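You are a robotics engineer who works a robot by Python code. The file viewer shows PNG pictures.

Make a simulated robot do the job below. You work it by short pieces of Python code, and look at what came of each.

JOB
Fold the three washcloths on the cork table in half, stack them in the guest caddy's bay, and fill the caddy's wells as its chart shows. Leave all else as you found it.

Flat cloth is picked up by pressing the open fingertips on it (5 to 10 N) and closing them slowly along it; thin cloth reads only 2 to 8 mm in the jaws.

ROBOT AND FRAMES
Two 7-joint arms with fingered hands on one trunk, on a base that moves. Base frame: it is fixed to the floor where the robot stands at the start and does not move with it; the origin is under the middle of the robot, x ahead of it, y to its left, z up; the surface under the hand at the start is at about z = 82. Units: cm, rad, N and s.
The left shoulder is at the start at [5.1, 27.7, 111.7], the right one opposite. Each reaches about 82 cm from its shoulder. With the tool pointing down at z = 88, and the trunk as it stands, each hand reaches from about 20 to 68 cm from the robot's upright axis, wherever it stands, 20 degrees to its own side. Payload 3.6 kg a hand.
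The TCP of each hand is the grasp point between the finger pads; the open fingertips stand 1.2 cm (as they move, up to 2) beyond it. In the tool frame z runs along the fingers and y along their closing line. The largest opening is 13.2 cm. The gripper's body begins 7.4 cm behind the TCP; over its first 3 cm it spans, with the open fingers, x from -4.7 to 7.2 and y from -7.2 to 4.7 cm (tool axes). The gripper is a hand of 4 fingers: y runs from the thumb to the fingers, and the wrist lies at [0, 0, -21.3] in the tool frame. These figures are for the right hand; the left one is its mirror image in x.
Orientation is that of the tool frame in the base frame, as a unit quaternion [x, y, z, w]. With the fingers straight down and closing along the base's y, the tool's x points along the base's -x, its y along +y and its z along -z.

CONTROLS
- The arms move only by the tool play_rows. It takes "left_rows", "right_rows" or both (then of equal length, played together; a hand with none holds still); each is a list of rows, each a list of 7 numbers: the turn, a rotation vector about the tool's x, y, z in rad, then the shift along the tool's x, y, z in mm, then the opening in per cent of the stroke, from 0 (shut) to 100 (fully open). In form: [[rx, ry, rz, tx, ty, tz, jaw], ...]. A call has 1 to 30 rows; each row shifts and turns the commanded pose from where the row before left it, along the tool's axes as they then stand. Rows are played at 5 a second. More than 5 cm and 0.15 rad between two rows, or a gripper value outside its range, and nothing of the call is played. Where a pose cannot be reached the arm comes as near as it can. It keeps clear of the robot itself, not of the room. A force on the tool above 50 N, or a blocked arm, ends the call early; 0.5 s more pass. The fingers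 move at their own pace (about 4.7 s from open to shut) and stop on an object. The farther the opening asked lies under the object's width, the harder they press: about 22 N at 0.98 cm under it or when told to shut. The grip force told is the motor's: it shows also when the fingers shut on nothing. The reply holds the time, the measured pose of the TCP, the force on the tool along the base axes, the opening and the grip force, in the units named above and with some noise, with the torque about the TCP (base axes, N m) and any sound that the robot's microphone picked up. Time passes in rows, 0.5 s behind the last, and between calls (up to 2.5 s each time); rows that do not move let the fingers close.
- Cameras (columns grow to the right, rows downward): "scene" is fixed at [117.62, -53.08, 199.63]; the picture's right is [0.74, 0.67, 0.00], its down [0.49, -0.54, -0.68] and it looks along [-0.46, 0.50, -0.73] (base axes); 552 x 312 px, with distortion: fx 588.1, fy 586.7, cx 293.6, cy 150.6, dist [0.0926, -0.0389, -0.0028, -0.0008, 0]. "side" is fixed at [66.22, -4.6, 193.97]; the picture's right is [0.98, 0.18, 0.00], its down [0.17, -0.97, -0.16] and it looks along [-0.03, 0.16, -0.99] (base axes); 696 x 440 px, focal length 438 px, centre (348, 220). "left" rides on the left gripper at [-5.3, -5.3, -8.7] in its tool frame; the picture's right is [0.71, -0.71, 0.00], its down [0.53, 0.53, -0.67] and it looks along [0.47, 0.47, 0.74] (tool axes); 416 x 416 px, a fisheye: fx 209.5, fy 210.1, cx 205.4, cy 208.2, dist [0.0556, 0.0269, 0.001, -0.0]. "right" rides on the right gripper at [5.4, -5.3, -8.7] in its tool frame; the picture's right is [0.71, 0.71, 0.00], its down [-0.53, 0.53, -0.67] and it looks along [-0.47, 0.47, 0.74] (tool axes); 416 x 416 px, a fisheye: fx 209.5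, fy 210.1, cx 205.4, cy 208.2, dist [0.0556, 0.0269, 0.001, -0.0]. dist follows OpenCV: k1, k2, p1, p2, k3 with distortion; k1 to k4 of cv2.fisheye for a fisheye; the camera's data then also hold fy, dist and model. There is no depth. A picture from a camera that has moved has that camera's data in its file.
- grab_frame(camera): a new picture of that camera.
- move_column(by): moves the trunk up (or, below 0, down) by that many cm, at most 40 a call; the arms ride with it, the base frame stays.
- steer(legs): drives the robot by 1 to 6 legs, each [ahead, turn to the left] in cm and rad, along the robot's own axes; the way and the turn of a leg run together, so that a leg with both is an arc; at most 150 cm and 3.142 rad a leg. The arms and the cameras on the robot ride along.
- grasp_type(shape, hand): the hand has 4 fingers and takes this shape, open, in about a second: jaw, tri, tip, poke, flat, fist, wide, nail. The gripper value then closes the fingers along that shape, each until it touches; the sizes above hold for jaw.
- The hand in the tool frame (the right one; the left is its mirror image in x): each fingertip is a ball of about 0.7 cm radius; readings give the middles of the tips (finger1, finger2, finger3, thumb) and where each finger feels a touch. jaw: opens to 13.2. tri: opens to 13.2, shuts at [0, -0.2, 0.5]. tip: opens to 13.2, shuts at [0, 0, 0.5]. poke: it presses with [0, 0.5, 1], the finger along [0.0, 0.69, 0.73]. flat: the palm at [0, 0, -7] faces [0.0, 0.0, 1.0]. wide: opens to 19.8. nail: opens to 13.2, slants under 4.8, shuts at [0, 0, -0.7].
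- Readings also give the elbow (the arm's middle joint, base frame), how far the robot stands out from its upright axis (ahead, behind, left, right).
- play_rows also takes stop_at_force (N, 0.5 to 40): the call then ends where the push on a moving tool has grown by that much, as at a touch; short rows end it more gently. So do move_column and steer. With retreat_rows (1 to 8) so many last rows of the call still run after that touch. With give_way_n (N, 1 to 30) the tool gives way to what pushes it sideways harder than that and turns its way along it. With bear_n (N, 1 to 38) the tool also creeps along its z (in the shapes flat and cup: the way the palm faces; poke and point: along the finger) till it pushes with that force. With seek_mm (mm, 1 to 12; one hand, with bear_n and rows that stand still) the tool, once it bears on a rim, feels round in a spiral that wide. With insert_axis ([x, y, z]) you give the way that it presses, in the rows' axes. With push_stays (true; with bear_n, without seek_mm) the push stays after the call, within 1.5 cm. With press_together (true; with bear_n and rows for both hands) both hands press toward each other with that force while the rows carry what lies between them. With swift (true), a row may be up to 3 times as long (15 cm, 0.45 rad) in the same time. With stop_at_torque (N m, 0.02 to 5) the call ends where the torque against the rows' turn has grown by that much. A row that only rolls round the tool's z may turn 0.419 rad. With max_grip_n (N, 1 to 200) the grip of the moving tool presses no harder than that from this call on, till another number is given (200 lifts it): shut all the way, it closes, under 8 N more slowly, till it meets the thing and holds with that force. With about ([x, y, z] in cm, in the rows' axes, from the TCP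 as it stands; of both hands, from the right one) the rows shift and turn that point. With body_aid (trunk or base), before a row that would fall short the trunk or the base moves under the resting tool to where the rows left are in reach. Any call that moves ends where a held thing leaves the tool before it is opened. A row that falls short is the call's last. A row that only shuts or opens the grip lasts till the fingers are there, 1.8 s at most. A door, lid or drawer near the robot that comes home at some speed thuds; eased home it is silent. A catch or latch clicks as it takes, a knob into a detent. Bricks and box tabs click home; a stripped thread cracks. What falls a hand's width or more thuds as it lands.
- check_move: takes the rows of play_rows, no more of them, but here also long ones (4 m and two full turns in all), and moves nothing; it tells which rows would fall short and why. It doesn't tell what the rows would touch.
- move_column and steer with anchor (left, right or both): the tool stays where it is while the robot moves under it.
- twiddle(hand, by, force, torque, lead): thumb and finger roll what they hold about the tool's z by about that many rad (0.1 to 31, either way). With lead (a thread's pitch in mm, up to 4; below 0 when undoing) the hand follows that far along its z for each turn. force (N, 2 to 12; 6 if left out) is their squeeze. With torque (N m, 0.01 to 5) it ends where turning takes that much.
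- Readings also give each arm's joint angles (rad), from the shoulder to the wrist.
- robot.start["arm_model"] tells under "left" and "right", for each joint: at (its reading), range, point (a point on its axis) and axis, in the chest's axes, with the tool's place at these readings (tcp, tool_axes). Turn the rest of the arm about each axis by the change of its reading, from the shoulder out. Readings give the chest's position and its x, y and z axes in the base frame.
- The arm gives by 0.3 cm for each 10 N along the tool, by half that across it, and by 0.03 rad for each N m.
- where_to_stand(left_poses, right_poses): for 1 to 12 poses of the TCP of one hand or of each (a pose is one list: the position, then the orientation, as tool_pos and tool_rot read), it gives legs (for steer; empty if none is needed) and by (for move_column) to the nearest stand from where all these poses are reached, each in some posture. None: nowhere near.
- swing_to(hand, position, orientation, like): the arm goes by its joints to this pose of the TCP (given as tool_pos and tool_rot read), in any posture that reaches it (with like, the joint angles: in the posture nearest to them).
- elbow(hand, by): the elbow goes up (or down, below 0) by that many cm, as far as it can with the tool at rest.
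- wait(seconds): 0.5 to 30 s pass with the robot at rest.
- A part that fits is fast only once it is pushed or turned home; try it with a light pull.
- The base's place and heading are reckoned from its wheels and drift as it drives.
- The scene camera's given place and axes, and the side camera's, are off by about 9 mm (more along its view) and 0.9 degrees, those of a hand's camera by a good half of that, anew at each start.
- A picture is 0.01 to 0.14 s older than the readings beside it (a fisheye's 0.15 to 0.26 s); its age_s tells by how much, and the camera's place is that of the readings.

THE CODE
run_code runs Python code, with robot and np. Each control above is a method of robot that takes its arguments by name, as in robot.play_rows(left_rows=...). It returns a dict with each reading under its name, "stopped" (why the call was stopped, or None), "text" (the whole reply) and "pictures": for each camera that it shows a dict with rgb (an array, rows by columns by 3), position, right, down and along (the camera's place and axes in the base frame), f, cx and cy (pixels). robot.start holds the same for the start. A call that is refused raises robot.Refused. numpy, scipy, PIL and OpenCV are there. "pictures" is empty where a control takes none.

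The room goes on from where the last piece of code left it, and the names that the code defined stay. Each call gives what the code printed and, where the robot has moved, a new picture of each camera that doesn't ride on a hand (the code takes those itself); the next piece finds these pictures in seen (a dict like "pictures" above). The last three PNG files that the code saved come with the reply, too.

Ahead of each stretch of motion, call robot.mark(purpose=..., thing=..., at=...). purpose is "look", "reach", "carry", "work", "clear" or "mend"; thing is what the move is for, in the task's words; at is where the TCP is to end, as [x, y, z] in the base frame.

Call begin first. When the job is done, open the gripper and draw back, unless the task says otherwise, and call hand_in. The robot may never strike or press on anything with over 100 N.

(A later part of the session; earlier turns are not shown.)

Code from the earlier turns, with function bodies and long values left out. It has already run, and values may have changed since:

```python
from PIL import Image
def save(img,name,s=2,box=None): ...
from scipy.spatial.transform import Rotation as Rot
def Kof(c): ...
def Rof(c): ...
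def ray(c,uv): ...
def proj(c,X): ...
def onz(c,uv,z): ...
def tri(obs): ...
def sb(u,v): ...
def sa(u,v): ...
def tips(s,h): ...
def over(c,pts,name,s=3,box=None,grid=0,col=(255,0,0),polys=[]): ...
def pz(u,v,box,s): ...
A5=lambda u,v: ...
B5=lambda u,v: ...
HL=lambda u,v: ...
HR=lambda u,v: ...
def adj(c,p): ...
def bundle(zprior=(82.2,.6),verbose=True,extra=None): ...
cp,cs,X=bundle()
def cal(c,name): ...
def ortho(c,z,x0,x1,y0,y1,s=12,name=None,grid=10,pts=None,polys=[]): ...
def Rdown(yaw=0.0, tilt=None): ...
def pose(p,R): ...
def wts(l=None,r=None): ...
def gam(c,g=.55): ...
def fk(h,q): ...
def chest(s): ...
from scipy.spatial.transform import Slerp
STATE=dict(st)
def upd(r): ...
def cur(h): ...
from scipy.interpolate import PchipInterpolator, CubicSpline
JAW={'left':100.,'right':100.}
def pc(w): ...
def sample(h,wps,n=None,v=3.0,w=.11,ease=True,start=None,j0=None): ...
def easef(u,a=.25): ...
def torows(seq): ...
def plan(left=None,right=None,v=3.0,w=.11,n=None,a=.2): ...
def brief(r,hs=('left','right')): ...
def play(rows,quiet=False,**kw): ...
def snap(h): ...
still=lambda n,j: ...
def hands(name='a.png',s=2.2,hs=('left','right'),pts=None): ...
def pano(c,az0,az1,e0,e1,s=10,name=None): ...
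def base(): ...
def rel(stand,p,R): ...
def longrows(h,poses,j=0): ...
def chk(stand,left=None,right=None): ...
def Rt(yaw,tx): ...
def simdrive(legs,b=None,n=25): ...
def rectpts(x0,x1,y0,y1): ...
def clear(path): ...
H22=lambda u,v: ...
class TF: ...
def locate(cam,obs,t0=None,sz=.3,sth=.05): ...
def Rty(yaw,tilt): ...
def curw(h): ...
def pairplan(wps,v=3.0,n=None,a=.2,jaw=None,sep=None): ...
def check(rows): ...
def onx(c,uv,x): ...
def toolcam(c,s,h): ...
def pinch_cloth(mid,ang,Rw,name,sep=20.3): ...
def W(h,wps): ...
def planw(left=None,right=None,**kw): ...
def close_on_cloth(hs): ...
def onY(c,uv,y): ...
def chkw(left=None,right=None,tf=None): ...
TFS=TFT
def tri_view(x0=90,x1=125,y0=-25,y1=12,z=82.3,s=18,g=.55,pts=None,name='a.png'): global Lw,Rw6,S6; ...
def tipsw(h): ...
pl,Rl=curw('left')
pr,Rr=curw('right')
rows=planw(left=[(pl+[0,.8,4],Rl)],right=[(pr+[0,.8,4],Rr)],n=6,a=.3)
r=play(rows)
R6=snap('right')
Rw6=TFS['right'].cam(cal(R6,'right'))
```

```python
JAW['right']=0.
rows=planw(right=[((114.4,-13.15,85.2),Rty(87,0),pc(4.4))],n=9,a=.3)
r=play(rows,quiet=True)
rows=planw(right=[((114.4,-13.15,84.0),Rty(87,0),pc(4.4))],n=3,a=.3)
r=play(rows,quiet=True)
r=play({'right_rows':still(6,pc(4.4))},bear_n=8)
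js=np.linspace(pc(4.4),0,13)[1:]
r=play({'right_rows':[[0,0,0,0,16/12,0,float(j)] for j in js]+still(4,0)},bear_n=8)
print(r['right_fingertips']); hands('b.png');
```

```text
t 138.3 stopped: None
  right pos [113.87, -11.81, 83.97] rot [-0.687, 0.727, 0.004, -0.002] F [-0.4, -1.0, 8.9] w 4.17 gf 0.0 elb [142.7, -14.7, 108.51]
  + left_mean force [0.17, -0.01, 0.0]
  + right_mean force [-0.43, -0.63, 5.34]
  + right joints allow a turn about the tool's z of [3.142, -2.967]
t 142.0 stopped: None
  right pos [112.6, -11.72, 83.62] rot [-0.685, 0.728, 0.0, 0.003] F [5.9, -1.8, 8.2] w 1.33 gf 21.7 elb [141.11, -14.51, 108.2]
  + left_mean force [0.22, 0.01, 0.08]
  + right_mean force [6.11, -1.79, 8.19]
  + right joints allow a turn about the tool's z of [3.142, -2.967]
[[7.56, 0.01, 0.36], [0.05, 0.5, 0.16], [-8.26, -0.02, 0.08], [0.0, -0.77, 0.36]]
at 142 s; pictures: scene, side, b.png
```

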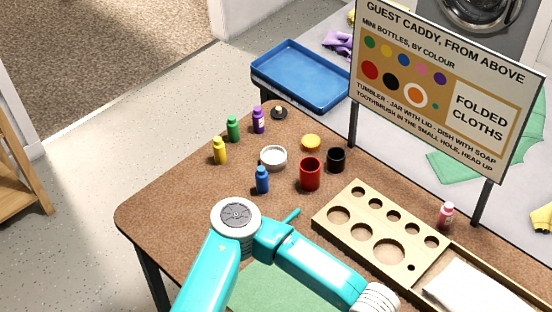

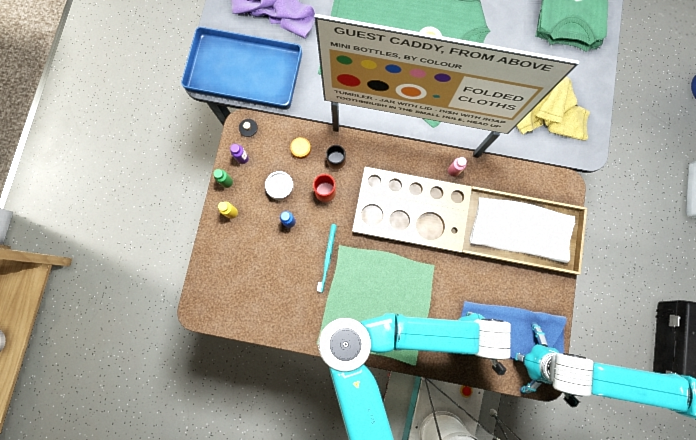

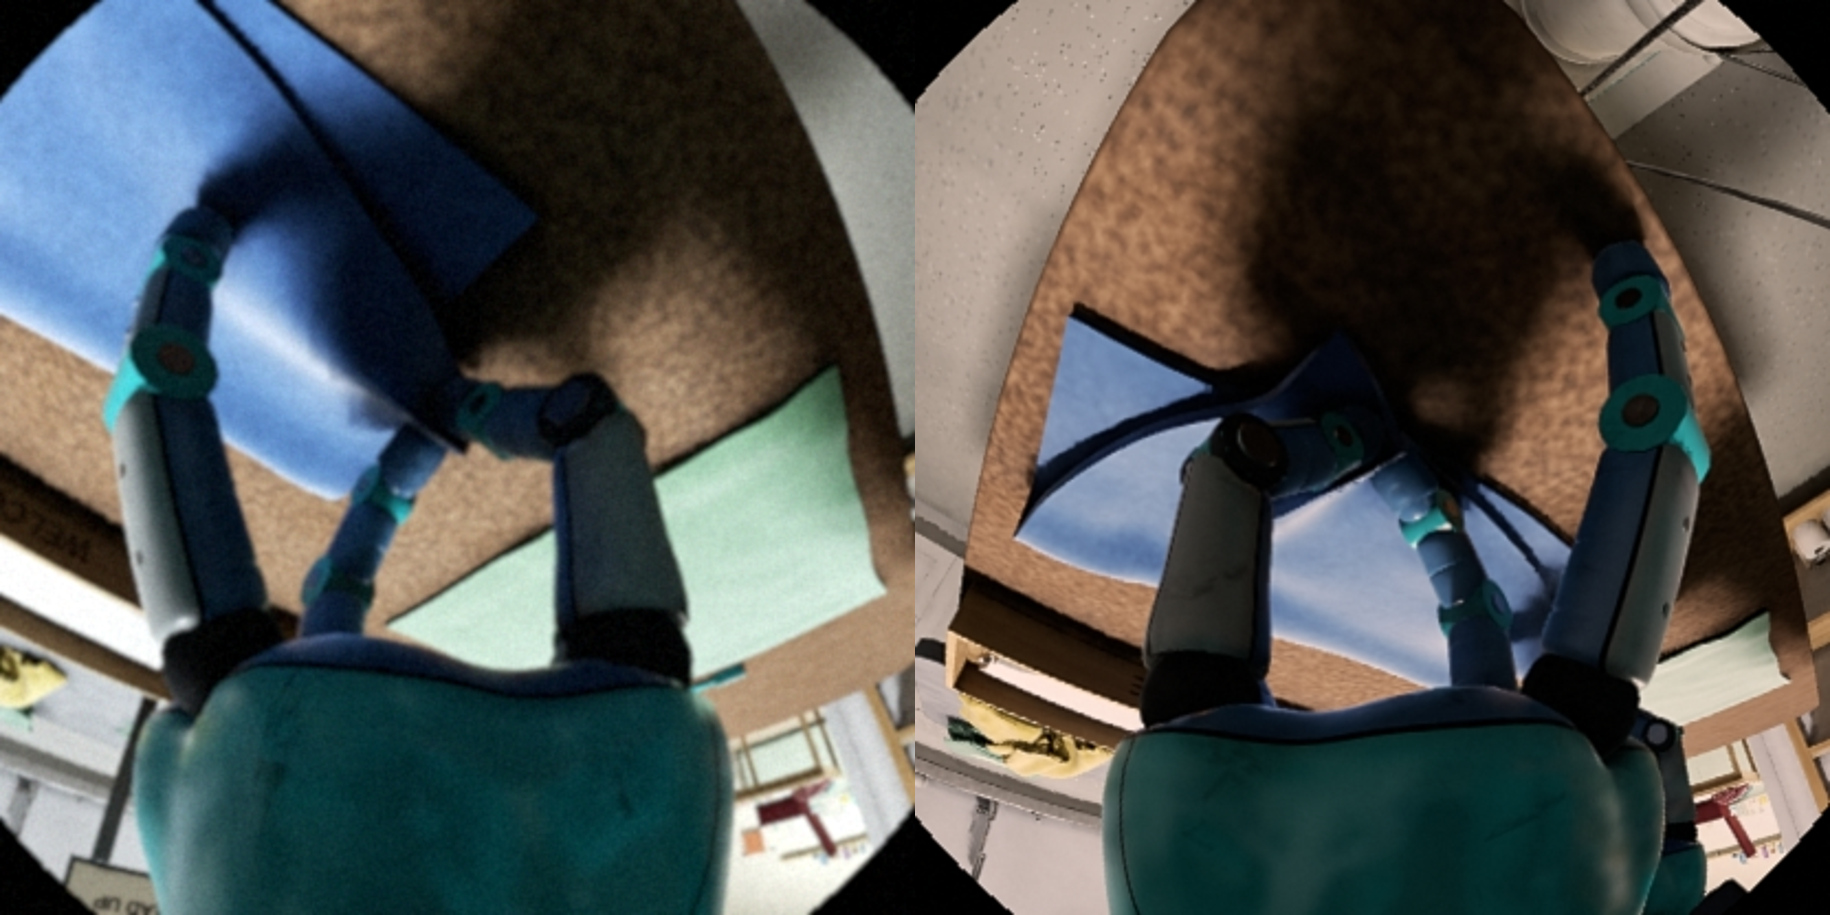

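```python
def sync(left,right,n,a=.25):
    """world waypoints, same count and same knots for both hands"""
    K={h:[curw(h)+(JAW[h],)]+[(np.array(q[0],float),q[1],q[2] if len(q)>2 else None) for q in x] for h,x in(('left',left),('right',right))}
    d=[max(max(np.linalg.norm(K[h][i+1][0]-K[h][i][0]),25*(K[h][i][1].inv()*K[h][i+1][1]).magnitude()) for h in K) for i in range(len(left))]
    t=np.r_[0,np.cumsum(d)]; t/=t[-1]; ss=np.clip(easef(np.linspace(0,1,n+1),a),0,1); out={}
    for h,k in K.items():
        f=PchipInterpolator(t,np.array([q[0] for q in k])); sl=Slerp(t,Rot.concatenate([q[1] for q in k])); J=[k[0][2]]
        for q in k[1:]: J.append(J[-1] if q[2] is None else q[2])
        out[h+'_rows']=torows([(TFS[h].o(f(s)),TFS[h].oR(sl(s)),float(np.interp(s,t,J))) for s in ss])
    return out
rows=sync([((95.7,-8.2,87.3),Rt(-2,0)),((95.6,-3.5,96),Rt(-2,8)),((95.3,3,104.3),Rt(-2,15)),((95.2,7.3,106),Rt(-2,18))],
          [((113.0,-12.0,87.6),Rt(87,0)),((112.9,-5.8,98.7),Rt(87,8)),((112.6,2.5,108),Rt(87,15)),((112.5,7.3,109.8),Rt(87,18))],n=22)
if check(rows): r=play(rows)
hands('b.png'); save(gam(snap('scene'),.7),'c.png',4,(300,130,552,312))
```

```text
['every row is in reach']
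t 146.9 stopped: None
  left pos [94.25, 8.31, 105.97] rot [0.019, 0.988, 0.153, -0.002] F [0.5, -0.1, -0.1] w 1.36 gf 22.1 elb [70.39, -13.18, 119.4]
  right pos [111.94, 8.75, 109.77] rot [-0.682, 0.715, 0.116, 0.102] F [-0.6, -0.3, 0.3] w 1.26 gf 22.1 elb [133.4, -15.91, 122.28]
  + left joints allow a turn about the tool's z of [0.873, -5.061]
  + right joints allow a turn about the tool's z of [3.491, -2.269]
at 149 s; pictures: scene, side, b.png, c.png
```

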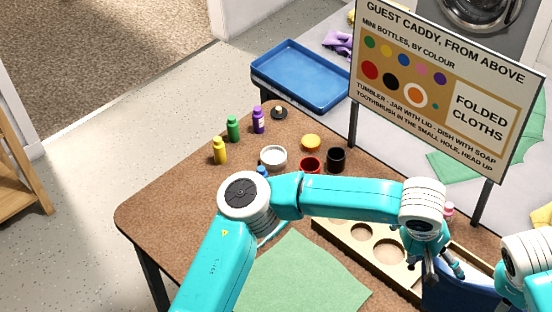

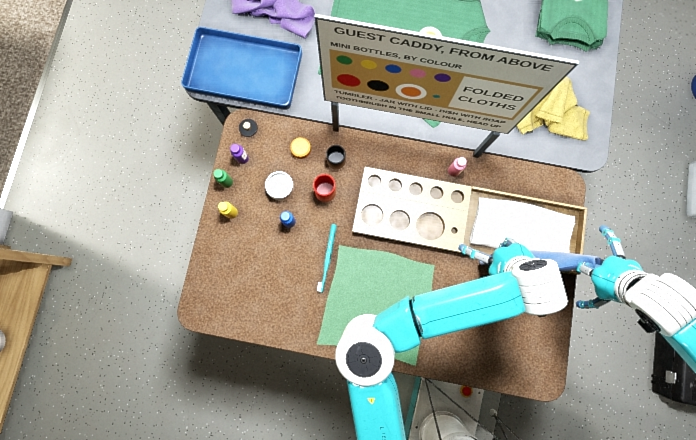

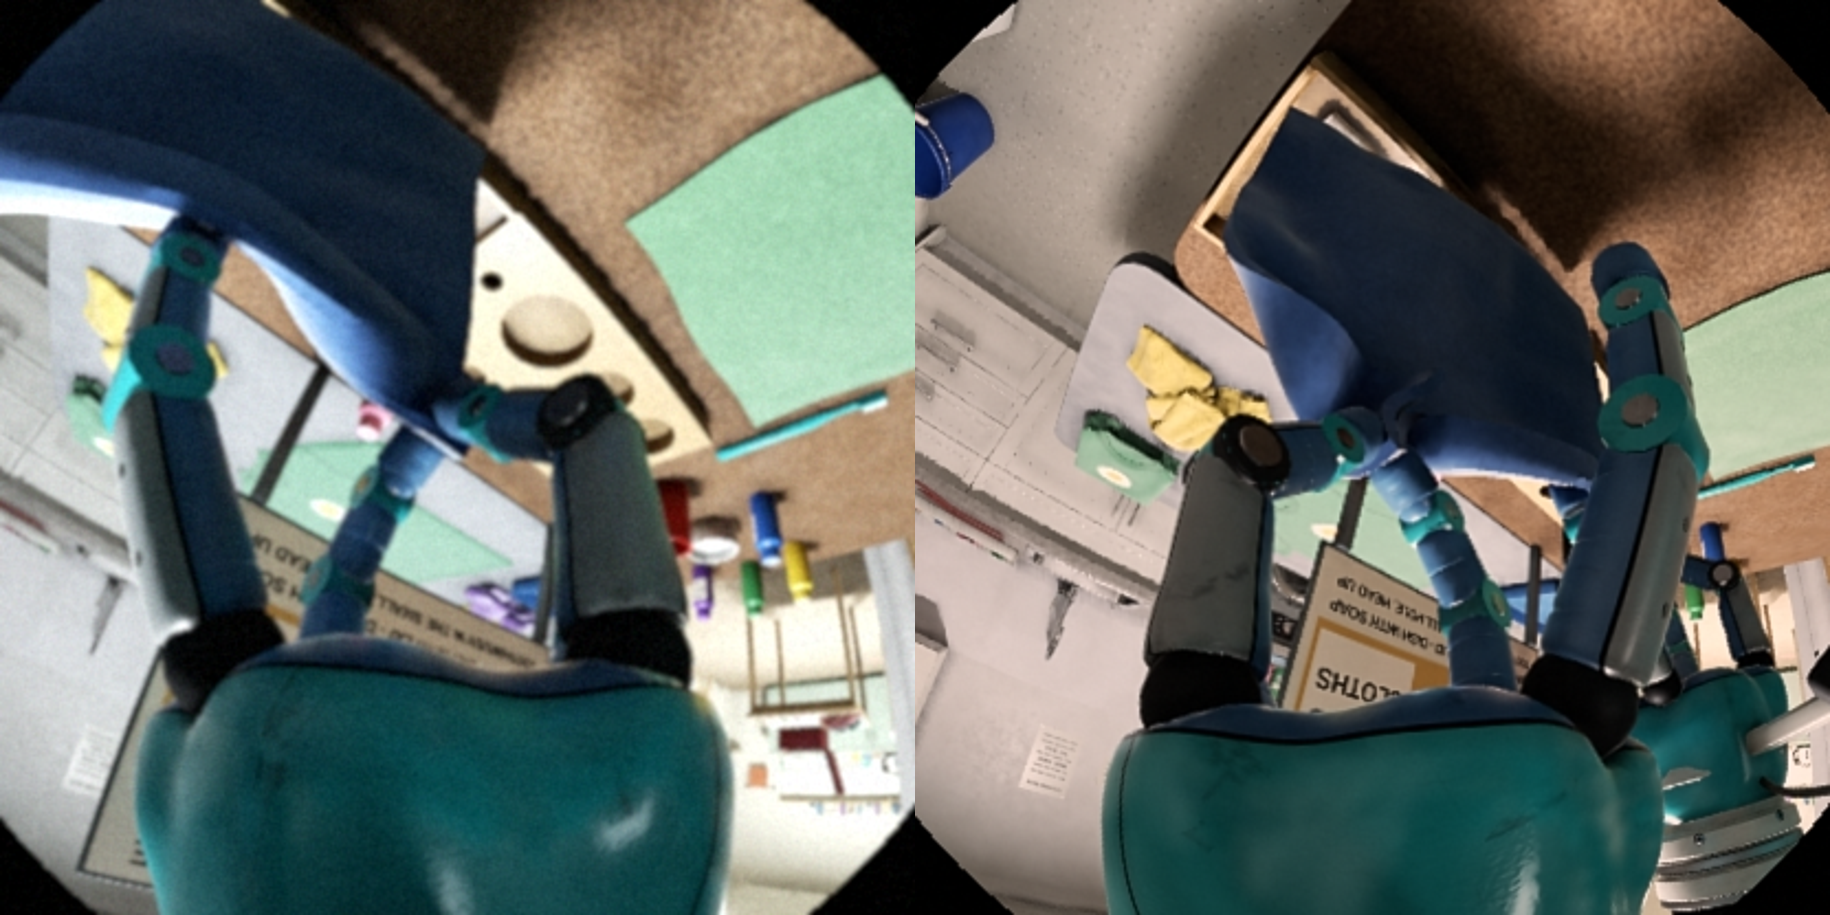

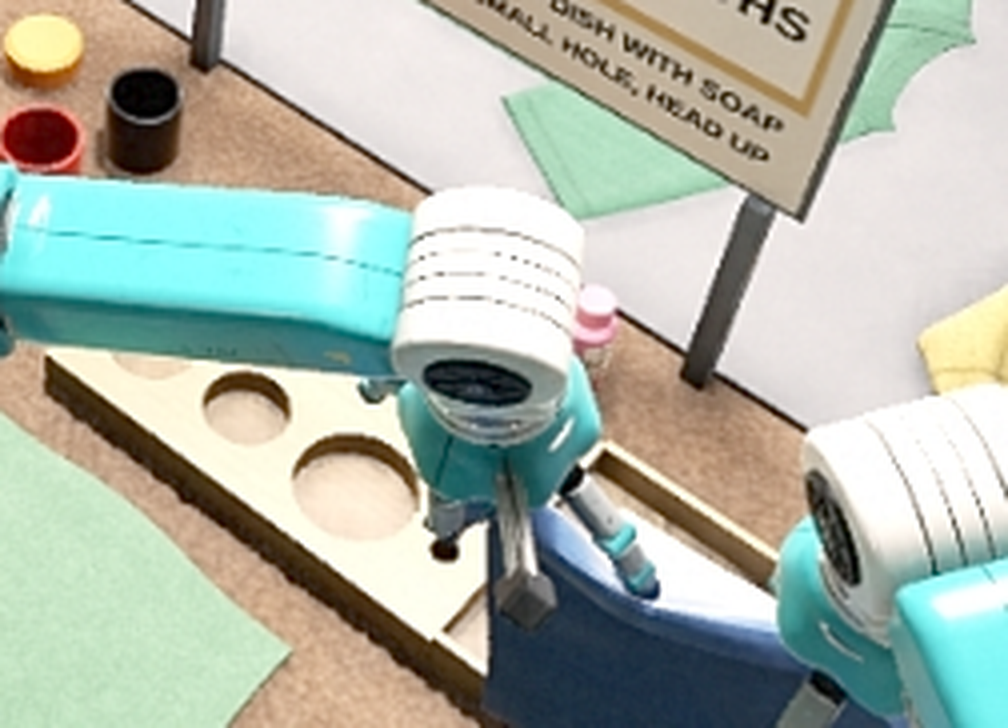

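```python
L6,R6=snap('left'),snap('right'); Lw=TFS['left'].cam(cal(L6,'left')); Rw6=TFS['right'].cam(cal(R6,'right'))
print(tri([(Lw,H22(487,155)),(cs['C'],pz(483,712,(300,130),4))]))
for y in (6,8,10): print(y,onY(Lw,[H22(487,155)],y),onY(Rw6,[H22(1292,108)],y))
```

```text
(array([96.48,  9.92, 80.94]), [0.23, 0.23])
6 [[97.63  6.   92.32]] [[120.02   6.   100.14]]
8 [[96.92  8.   86.41]] [[120.53   8.    95.47]]
10 [[96.2 10.  80.5]] [[121.04  10.    90.8 ]]
at 149 s; pictures: none, as the robot has not moved
```

```python
robot.mark(purpose='mend',thing='blue washcloth: lay it flat again',at=list(TFS['left'].o((94.8,-15,85))))
rows=sync([((95.0,3.5,104.3),Rt(-2,17)),((94.8,-5,95.5),Rt(-2,12)),((94.8,-11.5,88.5),Rt(-2,8)),((94.8,-15.2,85),Rt(-2,5))],
          [((112.3,3.0,107.8),Rt(87,17)),((112.1,-7,97.3),Rt(87,10)),((112.1,-14.5,89.2),Rt(87,4)),((112.1,-18.6,85.2),Rt(87,0))],n=22)
if check(rows): r=play(rows)
tri_view(); hands('b.png');
```

```text
['every row is in reach']
t 153.7 stopped: None
  left pos [93.79, -14.08, 84.9] rot [0.017, 0.999, 0.047, 0.002] F [0.1, 0.0, -0.1] w 1.29 gf 21.7 elb [64.9, -15.31, 109.08]
  right pos [111.7, -17.35, 85.62] rot [-0.687, 0.726, 0.0, 0.003] F [0.0, -0.1, 0.1] w 1.26 gf 21.9 elb [140.29, -14.28, 109.1]
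  + left joints allow a turn about the tool's z of [1.571, -4.538]
  + right joints allow a turn about the tool's z of [2.793, -3.142]
at 154 s; pictures: scene, side, a.png, b.png
```

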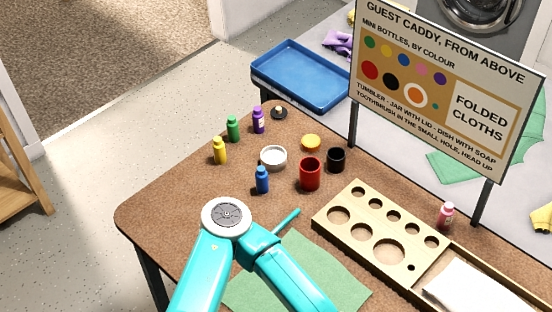

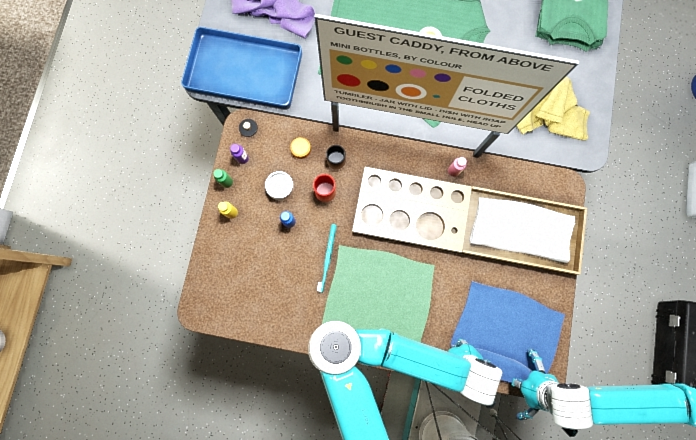

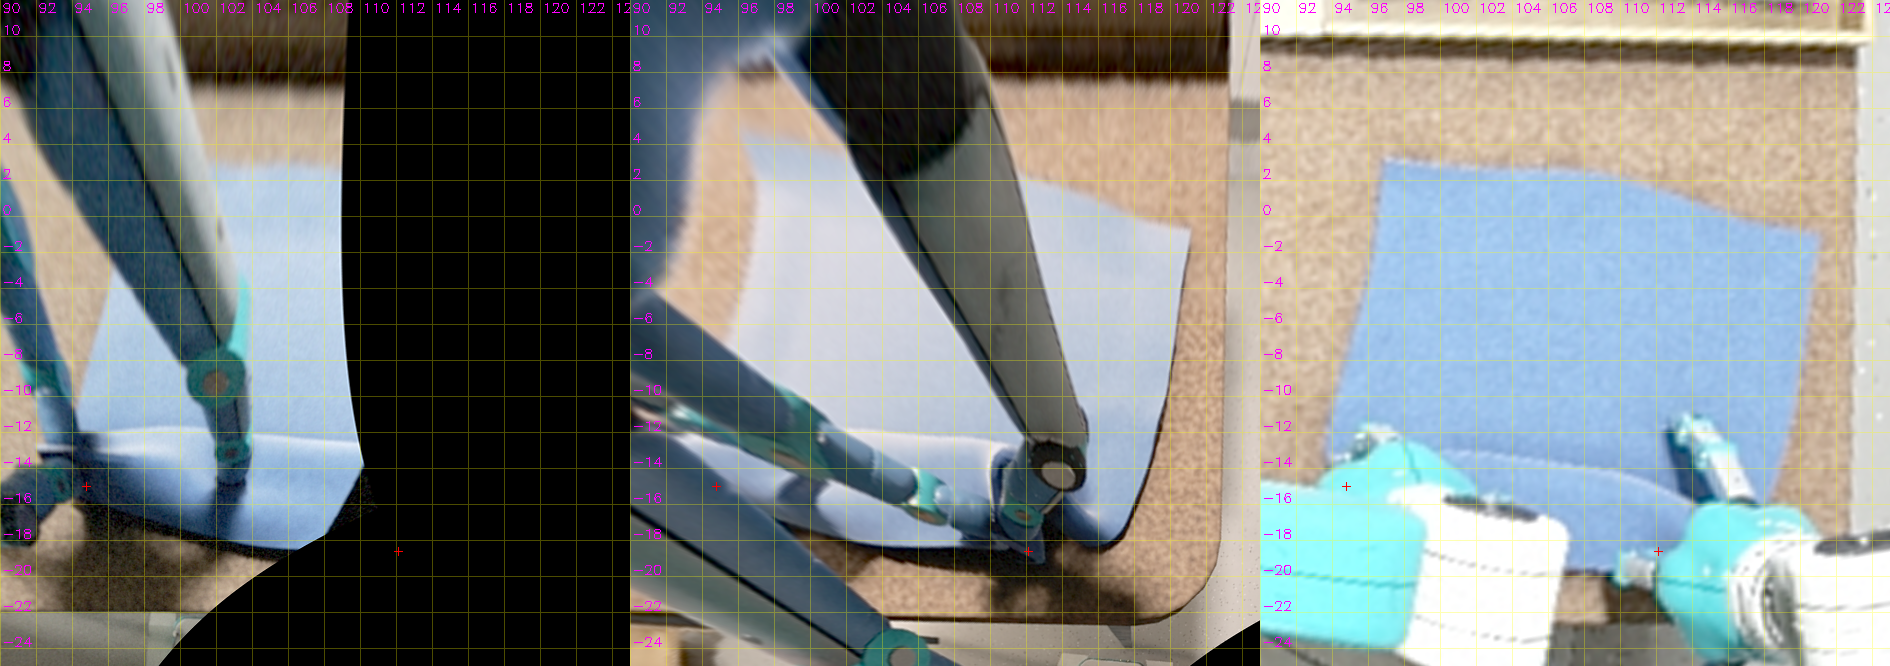

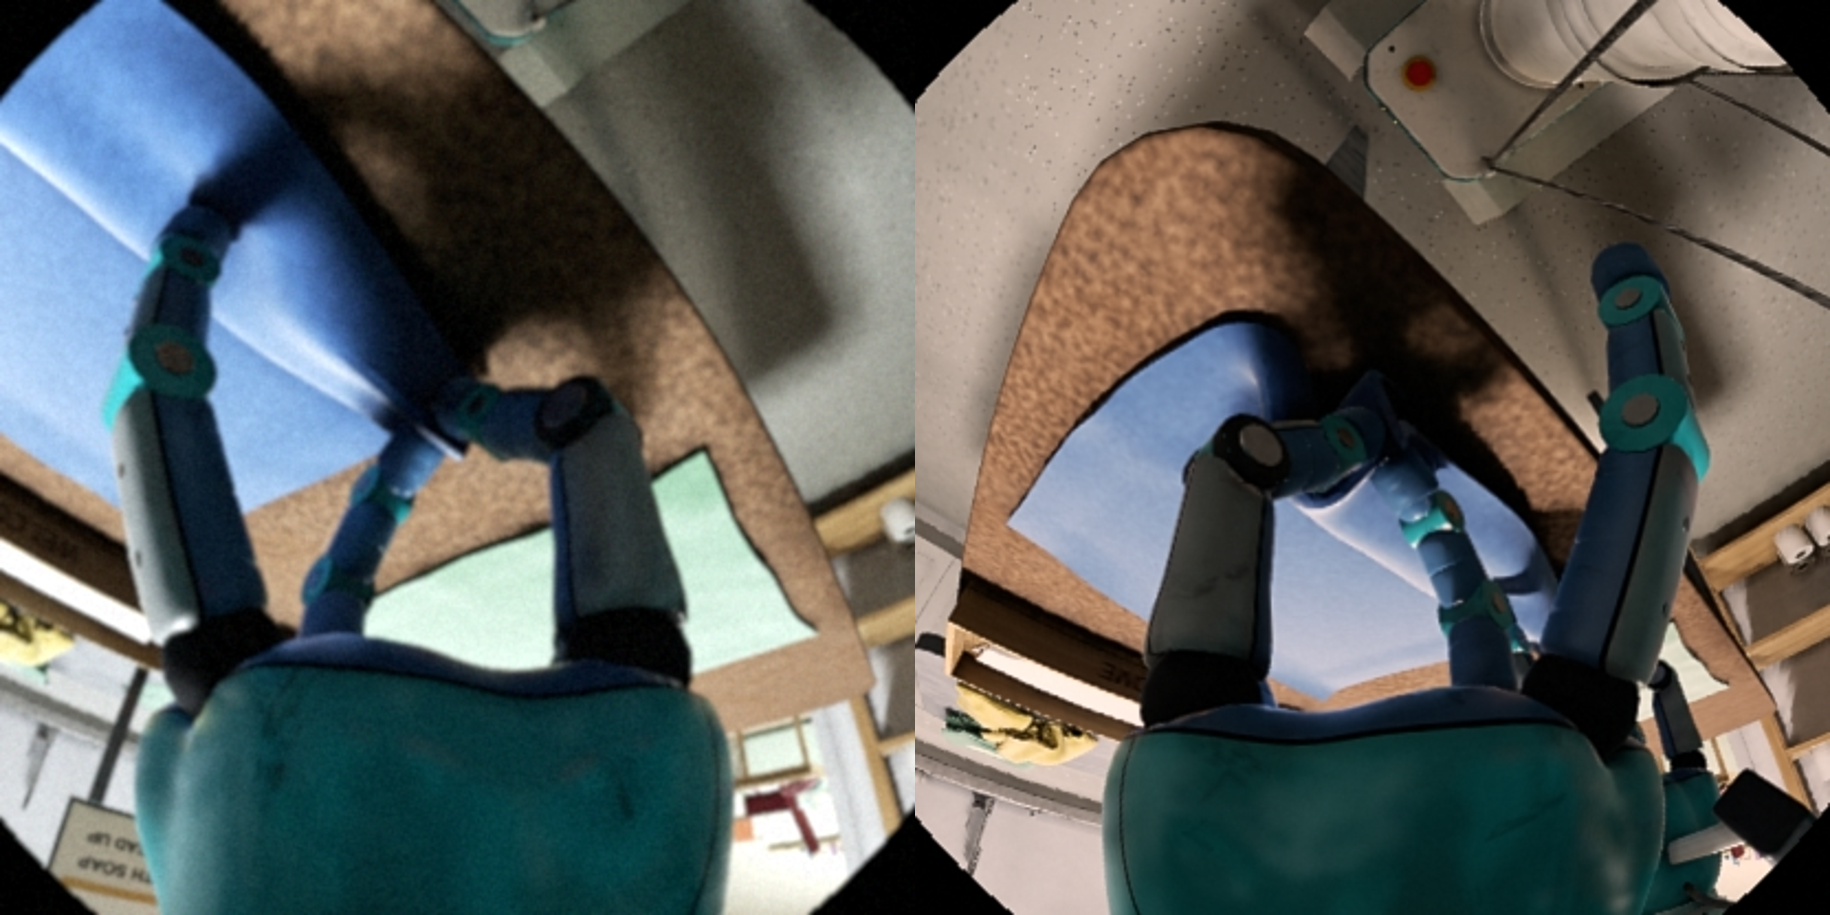

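```python
rows=sync([((94.7,-16.3,85.0),Rt(-2,5),pc(2.6)),((94.9,-16.5,88.5),Rt(-2,3),pc(5))],[((112.9,-19.6,85.2),Rt(87,0),pc(2.6)),((113.5,-19.2,89),Rt(80,0),pc(5))],n=9,a=.15)
r=play(rows,quiet=True); print(r['stopped'])
robot.mark(purpose='reach',thing='blue washcloth',at=list(TFS['left'].o((97.2,-9.7,83.4))))
rows=sync([((96.2,-11,90),Rt(0,0)),((97.0,-9.7,89),Rt(0,0))],[((117.5,-15.5,90.5),Rt(30,0)),((117.0,-13.1,89),Rt(0,0))],n=17)
if check(rows): r=play(rows)
```

```text
None
['every row is in reach']
t 159.7 stopped: None
  left pos [95.94, -8.73, 89.06] rot [0.002, 1.0, 0.0, 0.0] F [-0.1, 0.0, -0.1] w 4.9 gf 0.1 elb [67.4, -13.6, 111.4]
  right pos [116.55, -11.82, 89.4] rot [-0.001, 1.0, -0.001, 0.003] F [0.5, -0.2, 0.0] w 4.83 gf 0.0 elb [145.19, -15.0, 111.41]
  + left joints allow a turn about the tool's z of [1.222, -4.538]
  + right joints allow a turn about the tool's z of [1.396, -4.538]
at 160 s; pictures: scene, side
```

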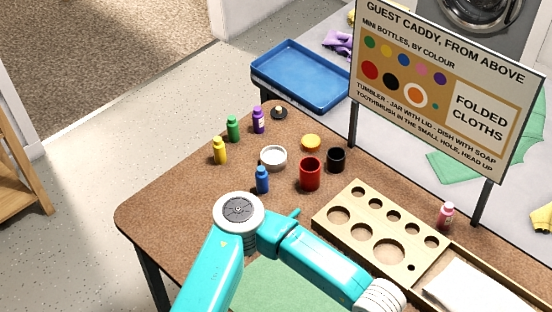

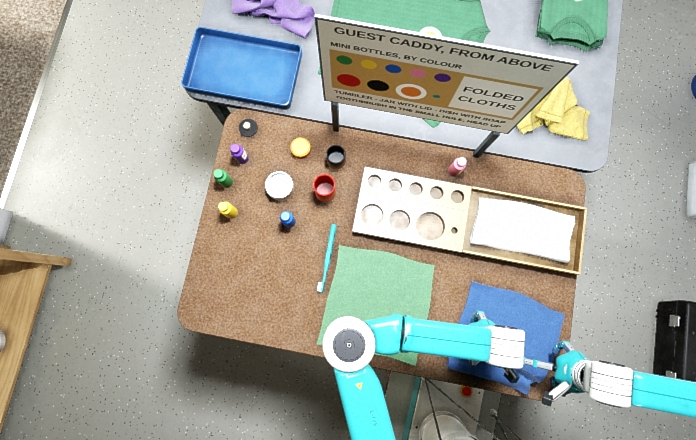

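```python
tri_view(y0=-27,y1=8,pts=np.vstack([tipsw('left')[[1,3]],tipsw('right')[[1,3]]])); hands('b.png');
```

```text
at 160 s; pictures: a.png, b.png
```

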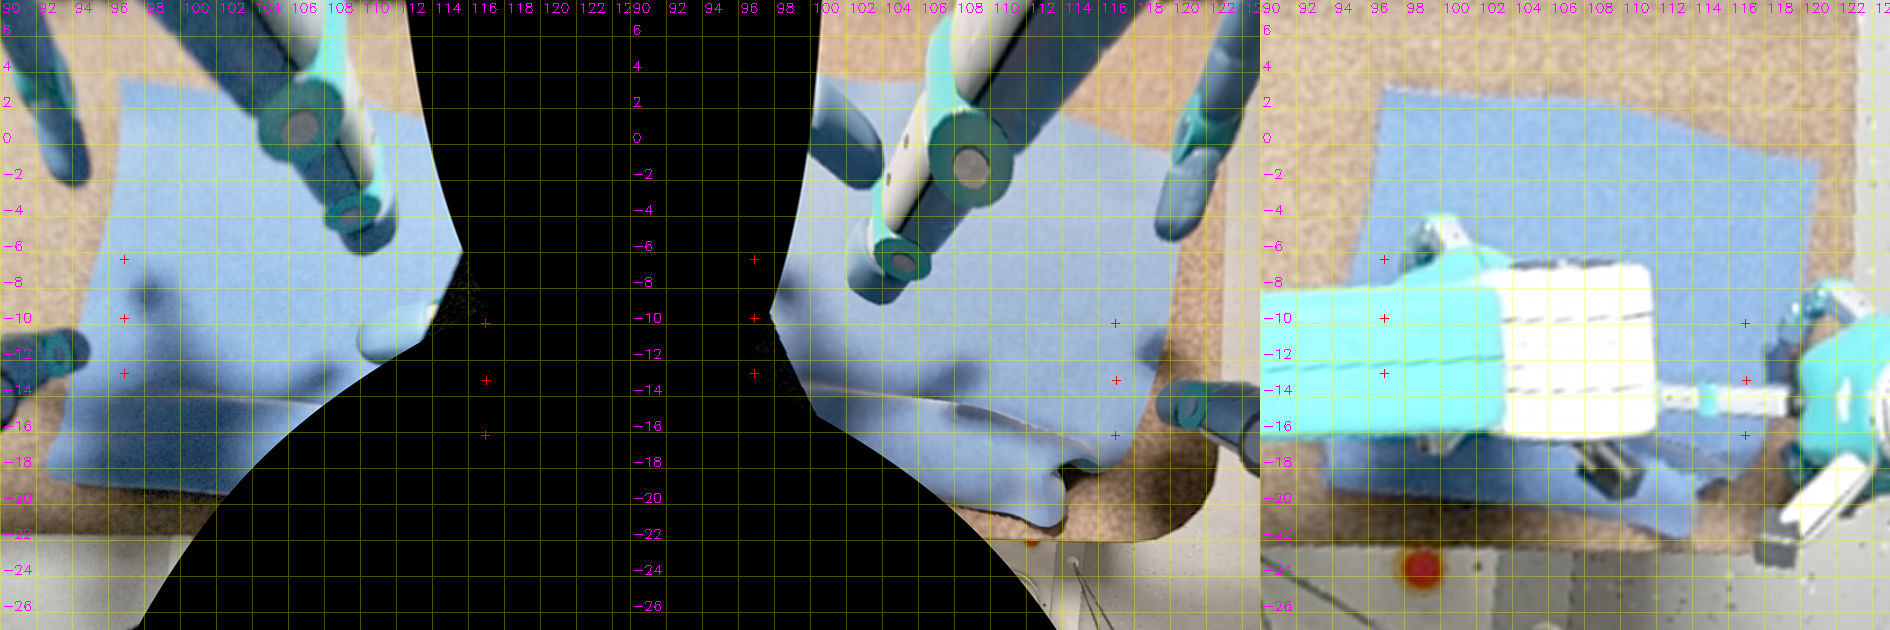

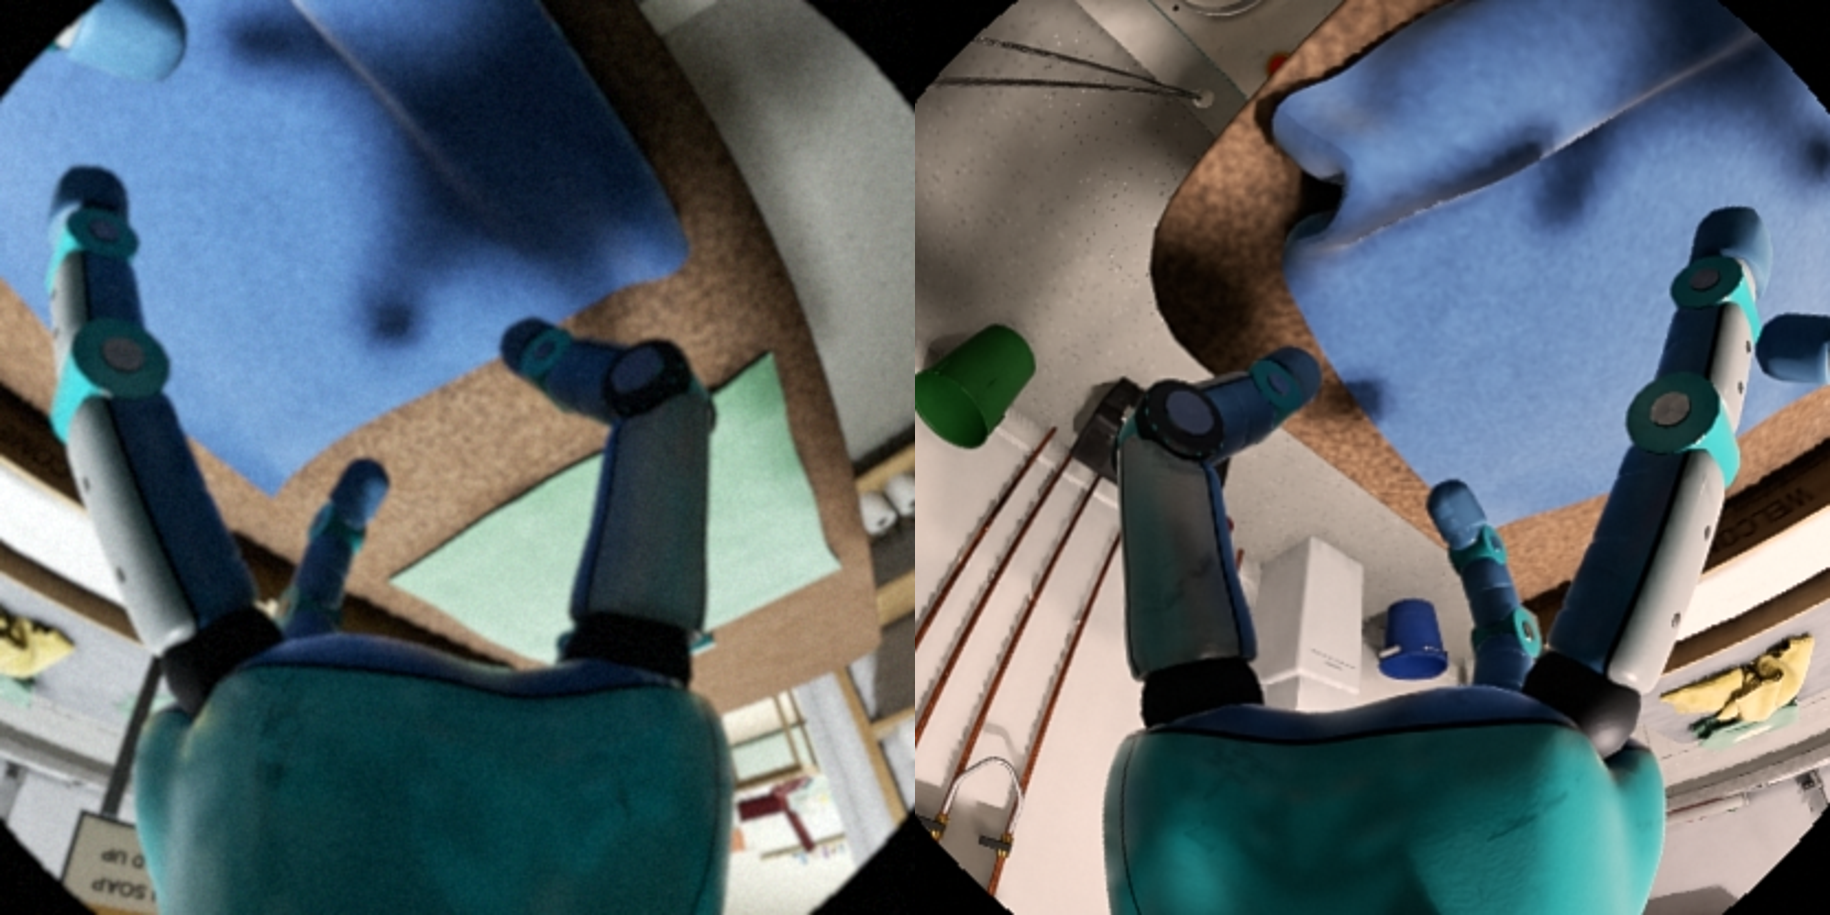

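```python
rows=sync([((97.05,-9.45,84.0),Rt(-2,0),pc(4.7))],[((116.9,-12.75,84.0),Rt(-2,0),pc(4.7))],n=6,a=.3)
r=play(rows,quiet=True)
robot.mark(purpose='work',thing='blue washcloth: pinch the middle line and lift it folded',at=list(cur('left')[0]+[0,0,15]))
r=play({'left_rows':still(7,pc(4.7)),'right_rows':still(7,pc(4.7))},bear_n=7)
r=close_on_cloth(['left','right'])
tri_view(y0=-27,y1=8); hands('b.png');
```

```text
t 163.0 stopped: None
  left pos [96.03, -8.48, 83.32] rot [0.014, 1.0, 0.003, -0.001] F [-1.3, 0.7, 6.7] w 4.72 gf 0.1 elb [67.81, -13.6, 108.1]
  right pos [116.41, -11.47, 83.85] rot [0.015, 1.0, 0.002, 0.0] F [1.0, 1.1, 6.4] w 4.76 gf 0.1 elb [145.0, -15.2, 108.01]
  + left_mean force [-0.61, 0.47, 3.5]
  + right_mean force [0.63, 0.6, 4.3]
  + left joints allow a turn about the tool's z of [1.222, -4.712]
  + right joints allow a turn about the tool's z of [1.396, -4.538]
t 164.4 stopped: stopped in row 2 (left hand): the held thing left the tool; the commanded pose is now the measured one
  left pos [96.06, -8.34, 83.23] rot [0.014, 1.0, 0.003, -0.001] F [-0.8, 3.1, 8.1] w 3.74 gf 0.1 elb [67.81, -13.6, 108.1]
  right pos [116.37, -11.39, 83.75] rot [0.015, 1.0, 0.001, 0.0] F [0.3, 2.3, 6.7] w 3.74 gf 0.0 elb [144.99, -15.22, 107.89]
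  + left_mean force [-0.04, -0.56, 1.37]
  + right_mean force [0.09, -1.14, 1.71]
  + left joints allow a turn about the tool's z of [1.222, -4.712]
  + right joints allow a turn about the tool's z of [1.396, -4.538]
  + stopped in row 2 (left hand) the held thing left the tool; the commanded pose is now the measured one
t 169.0 stopped: None
  left pos [96.1, -8.69, 83.01] rot [0.016, 1.0, 0.0, 0.001] F [-0.5, -2.7, 7.1] w 1.5 gf 22.4 elb [67.7, -13.72, 107.91]
  right pos [116.38, -11.65, 83.47] rot [0.013, 1.0, 0.0, -0.002] F [0.6, -2.4, 7.0] w 1.54 gf 22.3 elb [145.01, -15.21, 107.72]
  + left_mean force [-0.42, -1.41, 6.69]
  + right_mean force [0.68, -1.46, 6.52]
  + left joints allow a turn about the tool's z of [1.222, -4.887]
  + right joints allow a turn about the tool's z of [1.396, -4.538]
[[[-7.8, 0.01, 0.34], [-0.07, 0.52, 0.1], [7.45, 0.02, 0.44], [-0.05, -0.83, 0.19]], [[7.87, -0.03, 0.26], [0.02, 0.64, 0.09], [-7.68, -0.06, 0.31], [0.05, -0.82, 0.15]]]
at 169 s; pictures: scene, side, a.png, b.png
```

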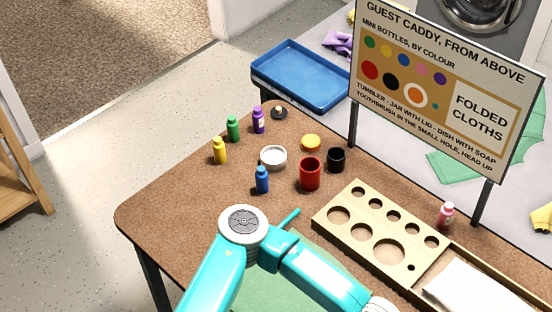

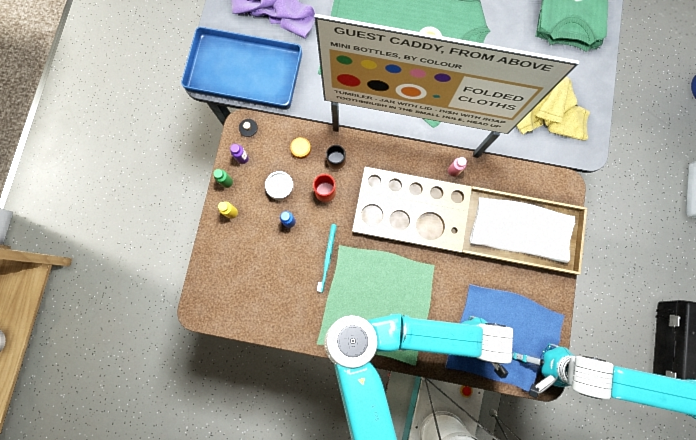

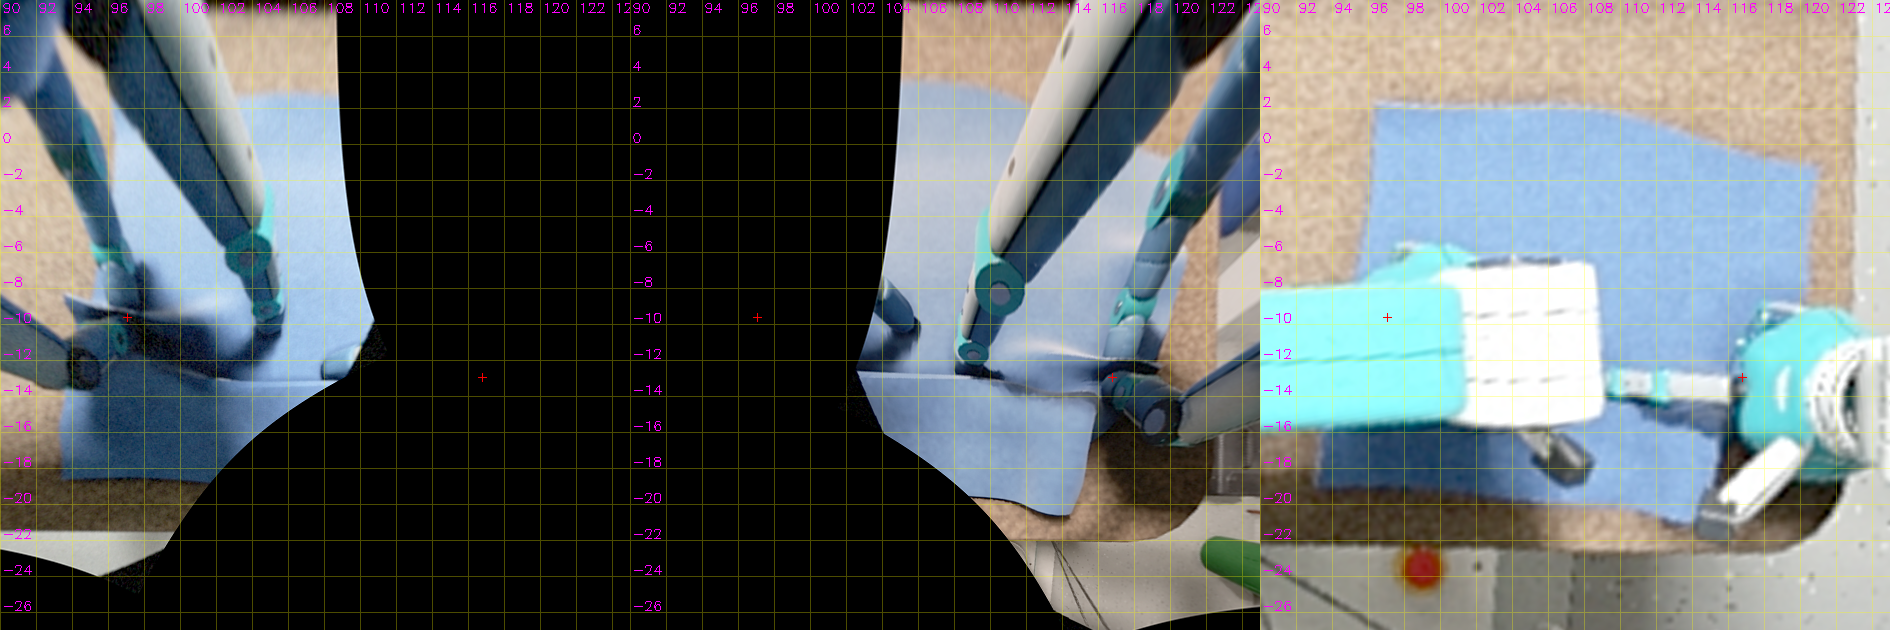

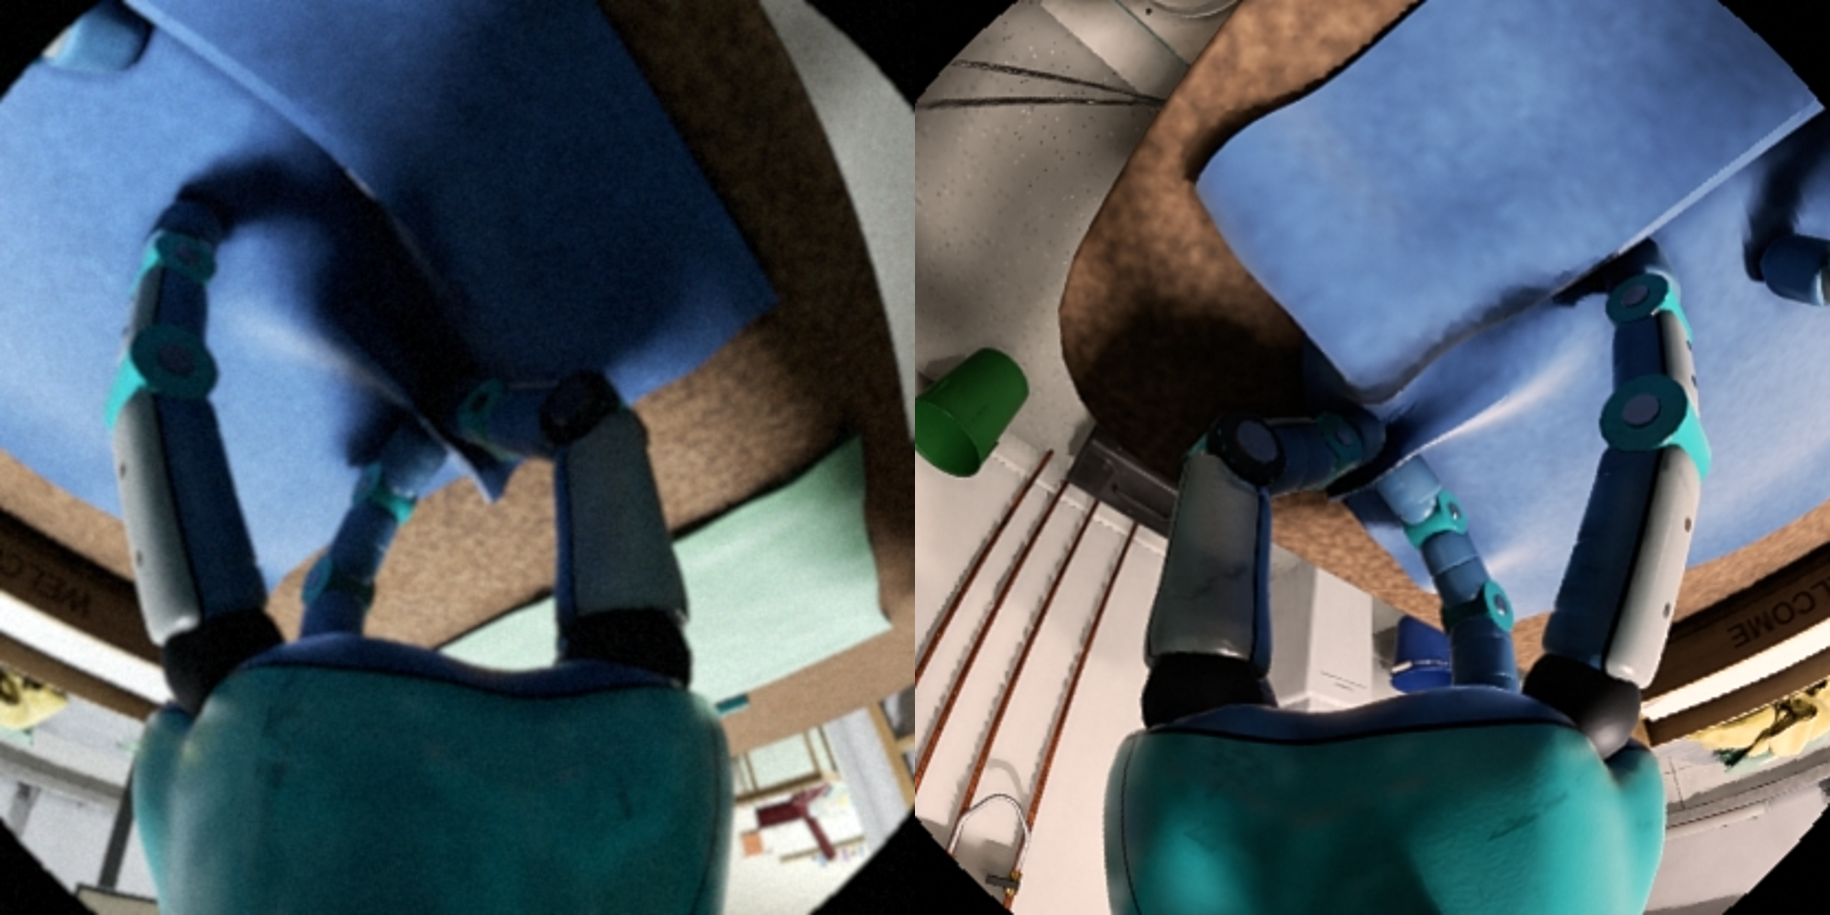

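```python
sN=dict(STATE); Ln,Rn=snap('left'),snap('right')
tl=toolcam(cal(Ln,'left'),sN,'left'); tr=toolcam(cal(Rn,'right'),sN,'right')
print('left now',onY(tl,[H22(497,500)],-.1),'white',onY(tl,[H22(497,505)],-.1),'blue1',onY(tl,[H22(490,490)],-.1))
Image.fromarray(np.hstack([over(gam(Ln,.4),None,None,6,(140,140,300,290),10),over(gam(Rn,.4),None,None,6,(120,140,280,290),10)])).save('a.png')
ortho(gam(cal(snap('side'),'side'),.6),82.3,90,125,-27,8,30,'b.png',1)
```

```text
left now [[ 2.18 -0.1  -0.92]] white [[ 2.16 -0.1  -1.11]] blue1 [[ 1.91 -0.1  -0.73]]
at 169 s; pictures: a.png, b.png
```

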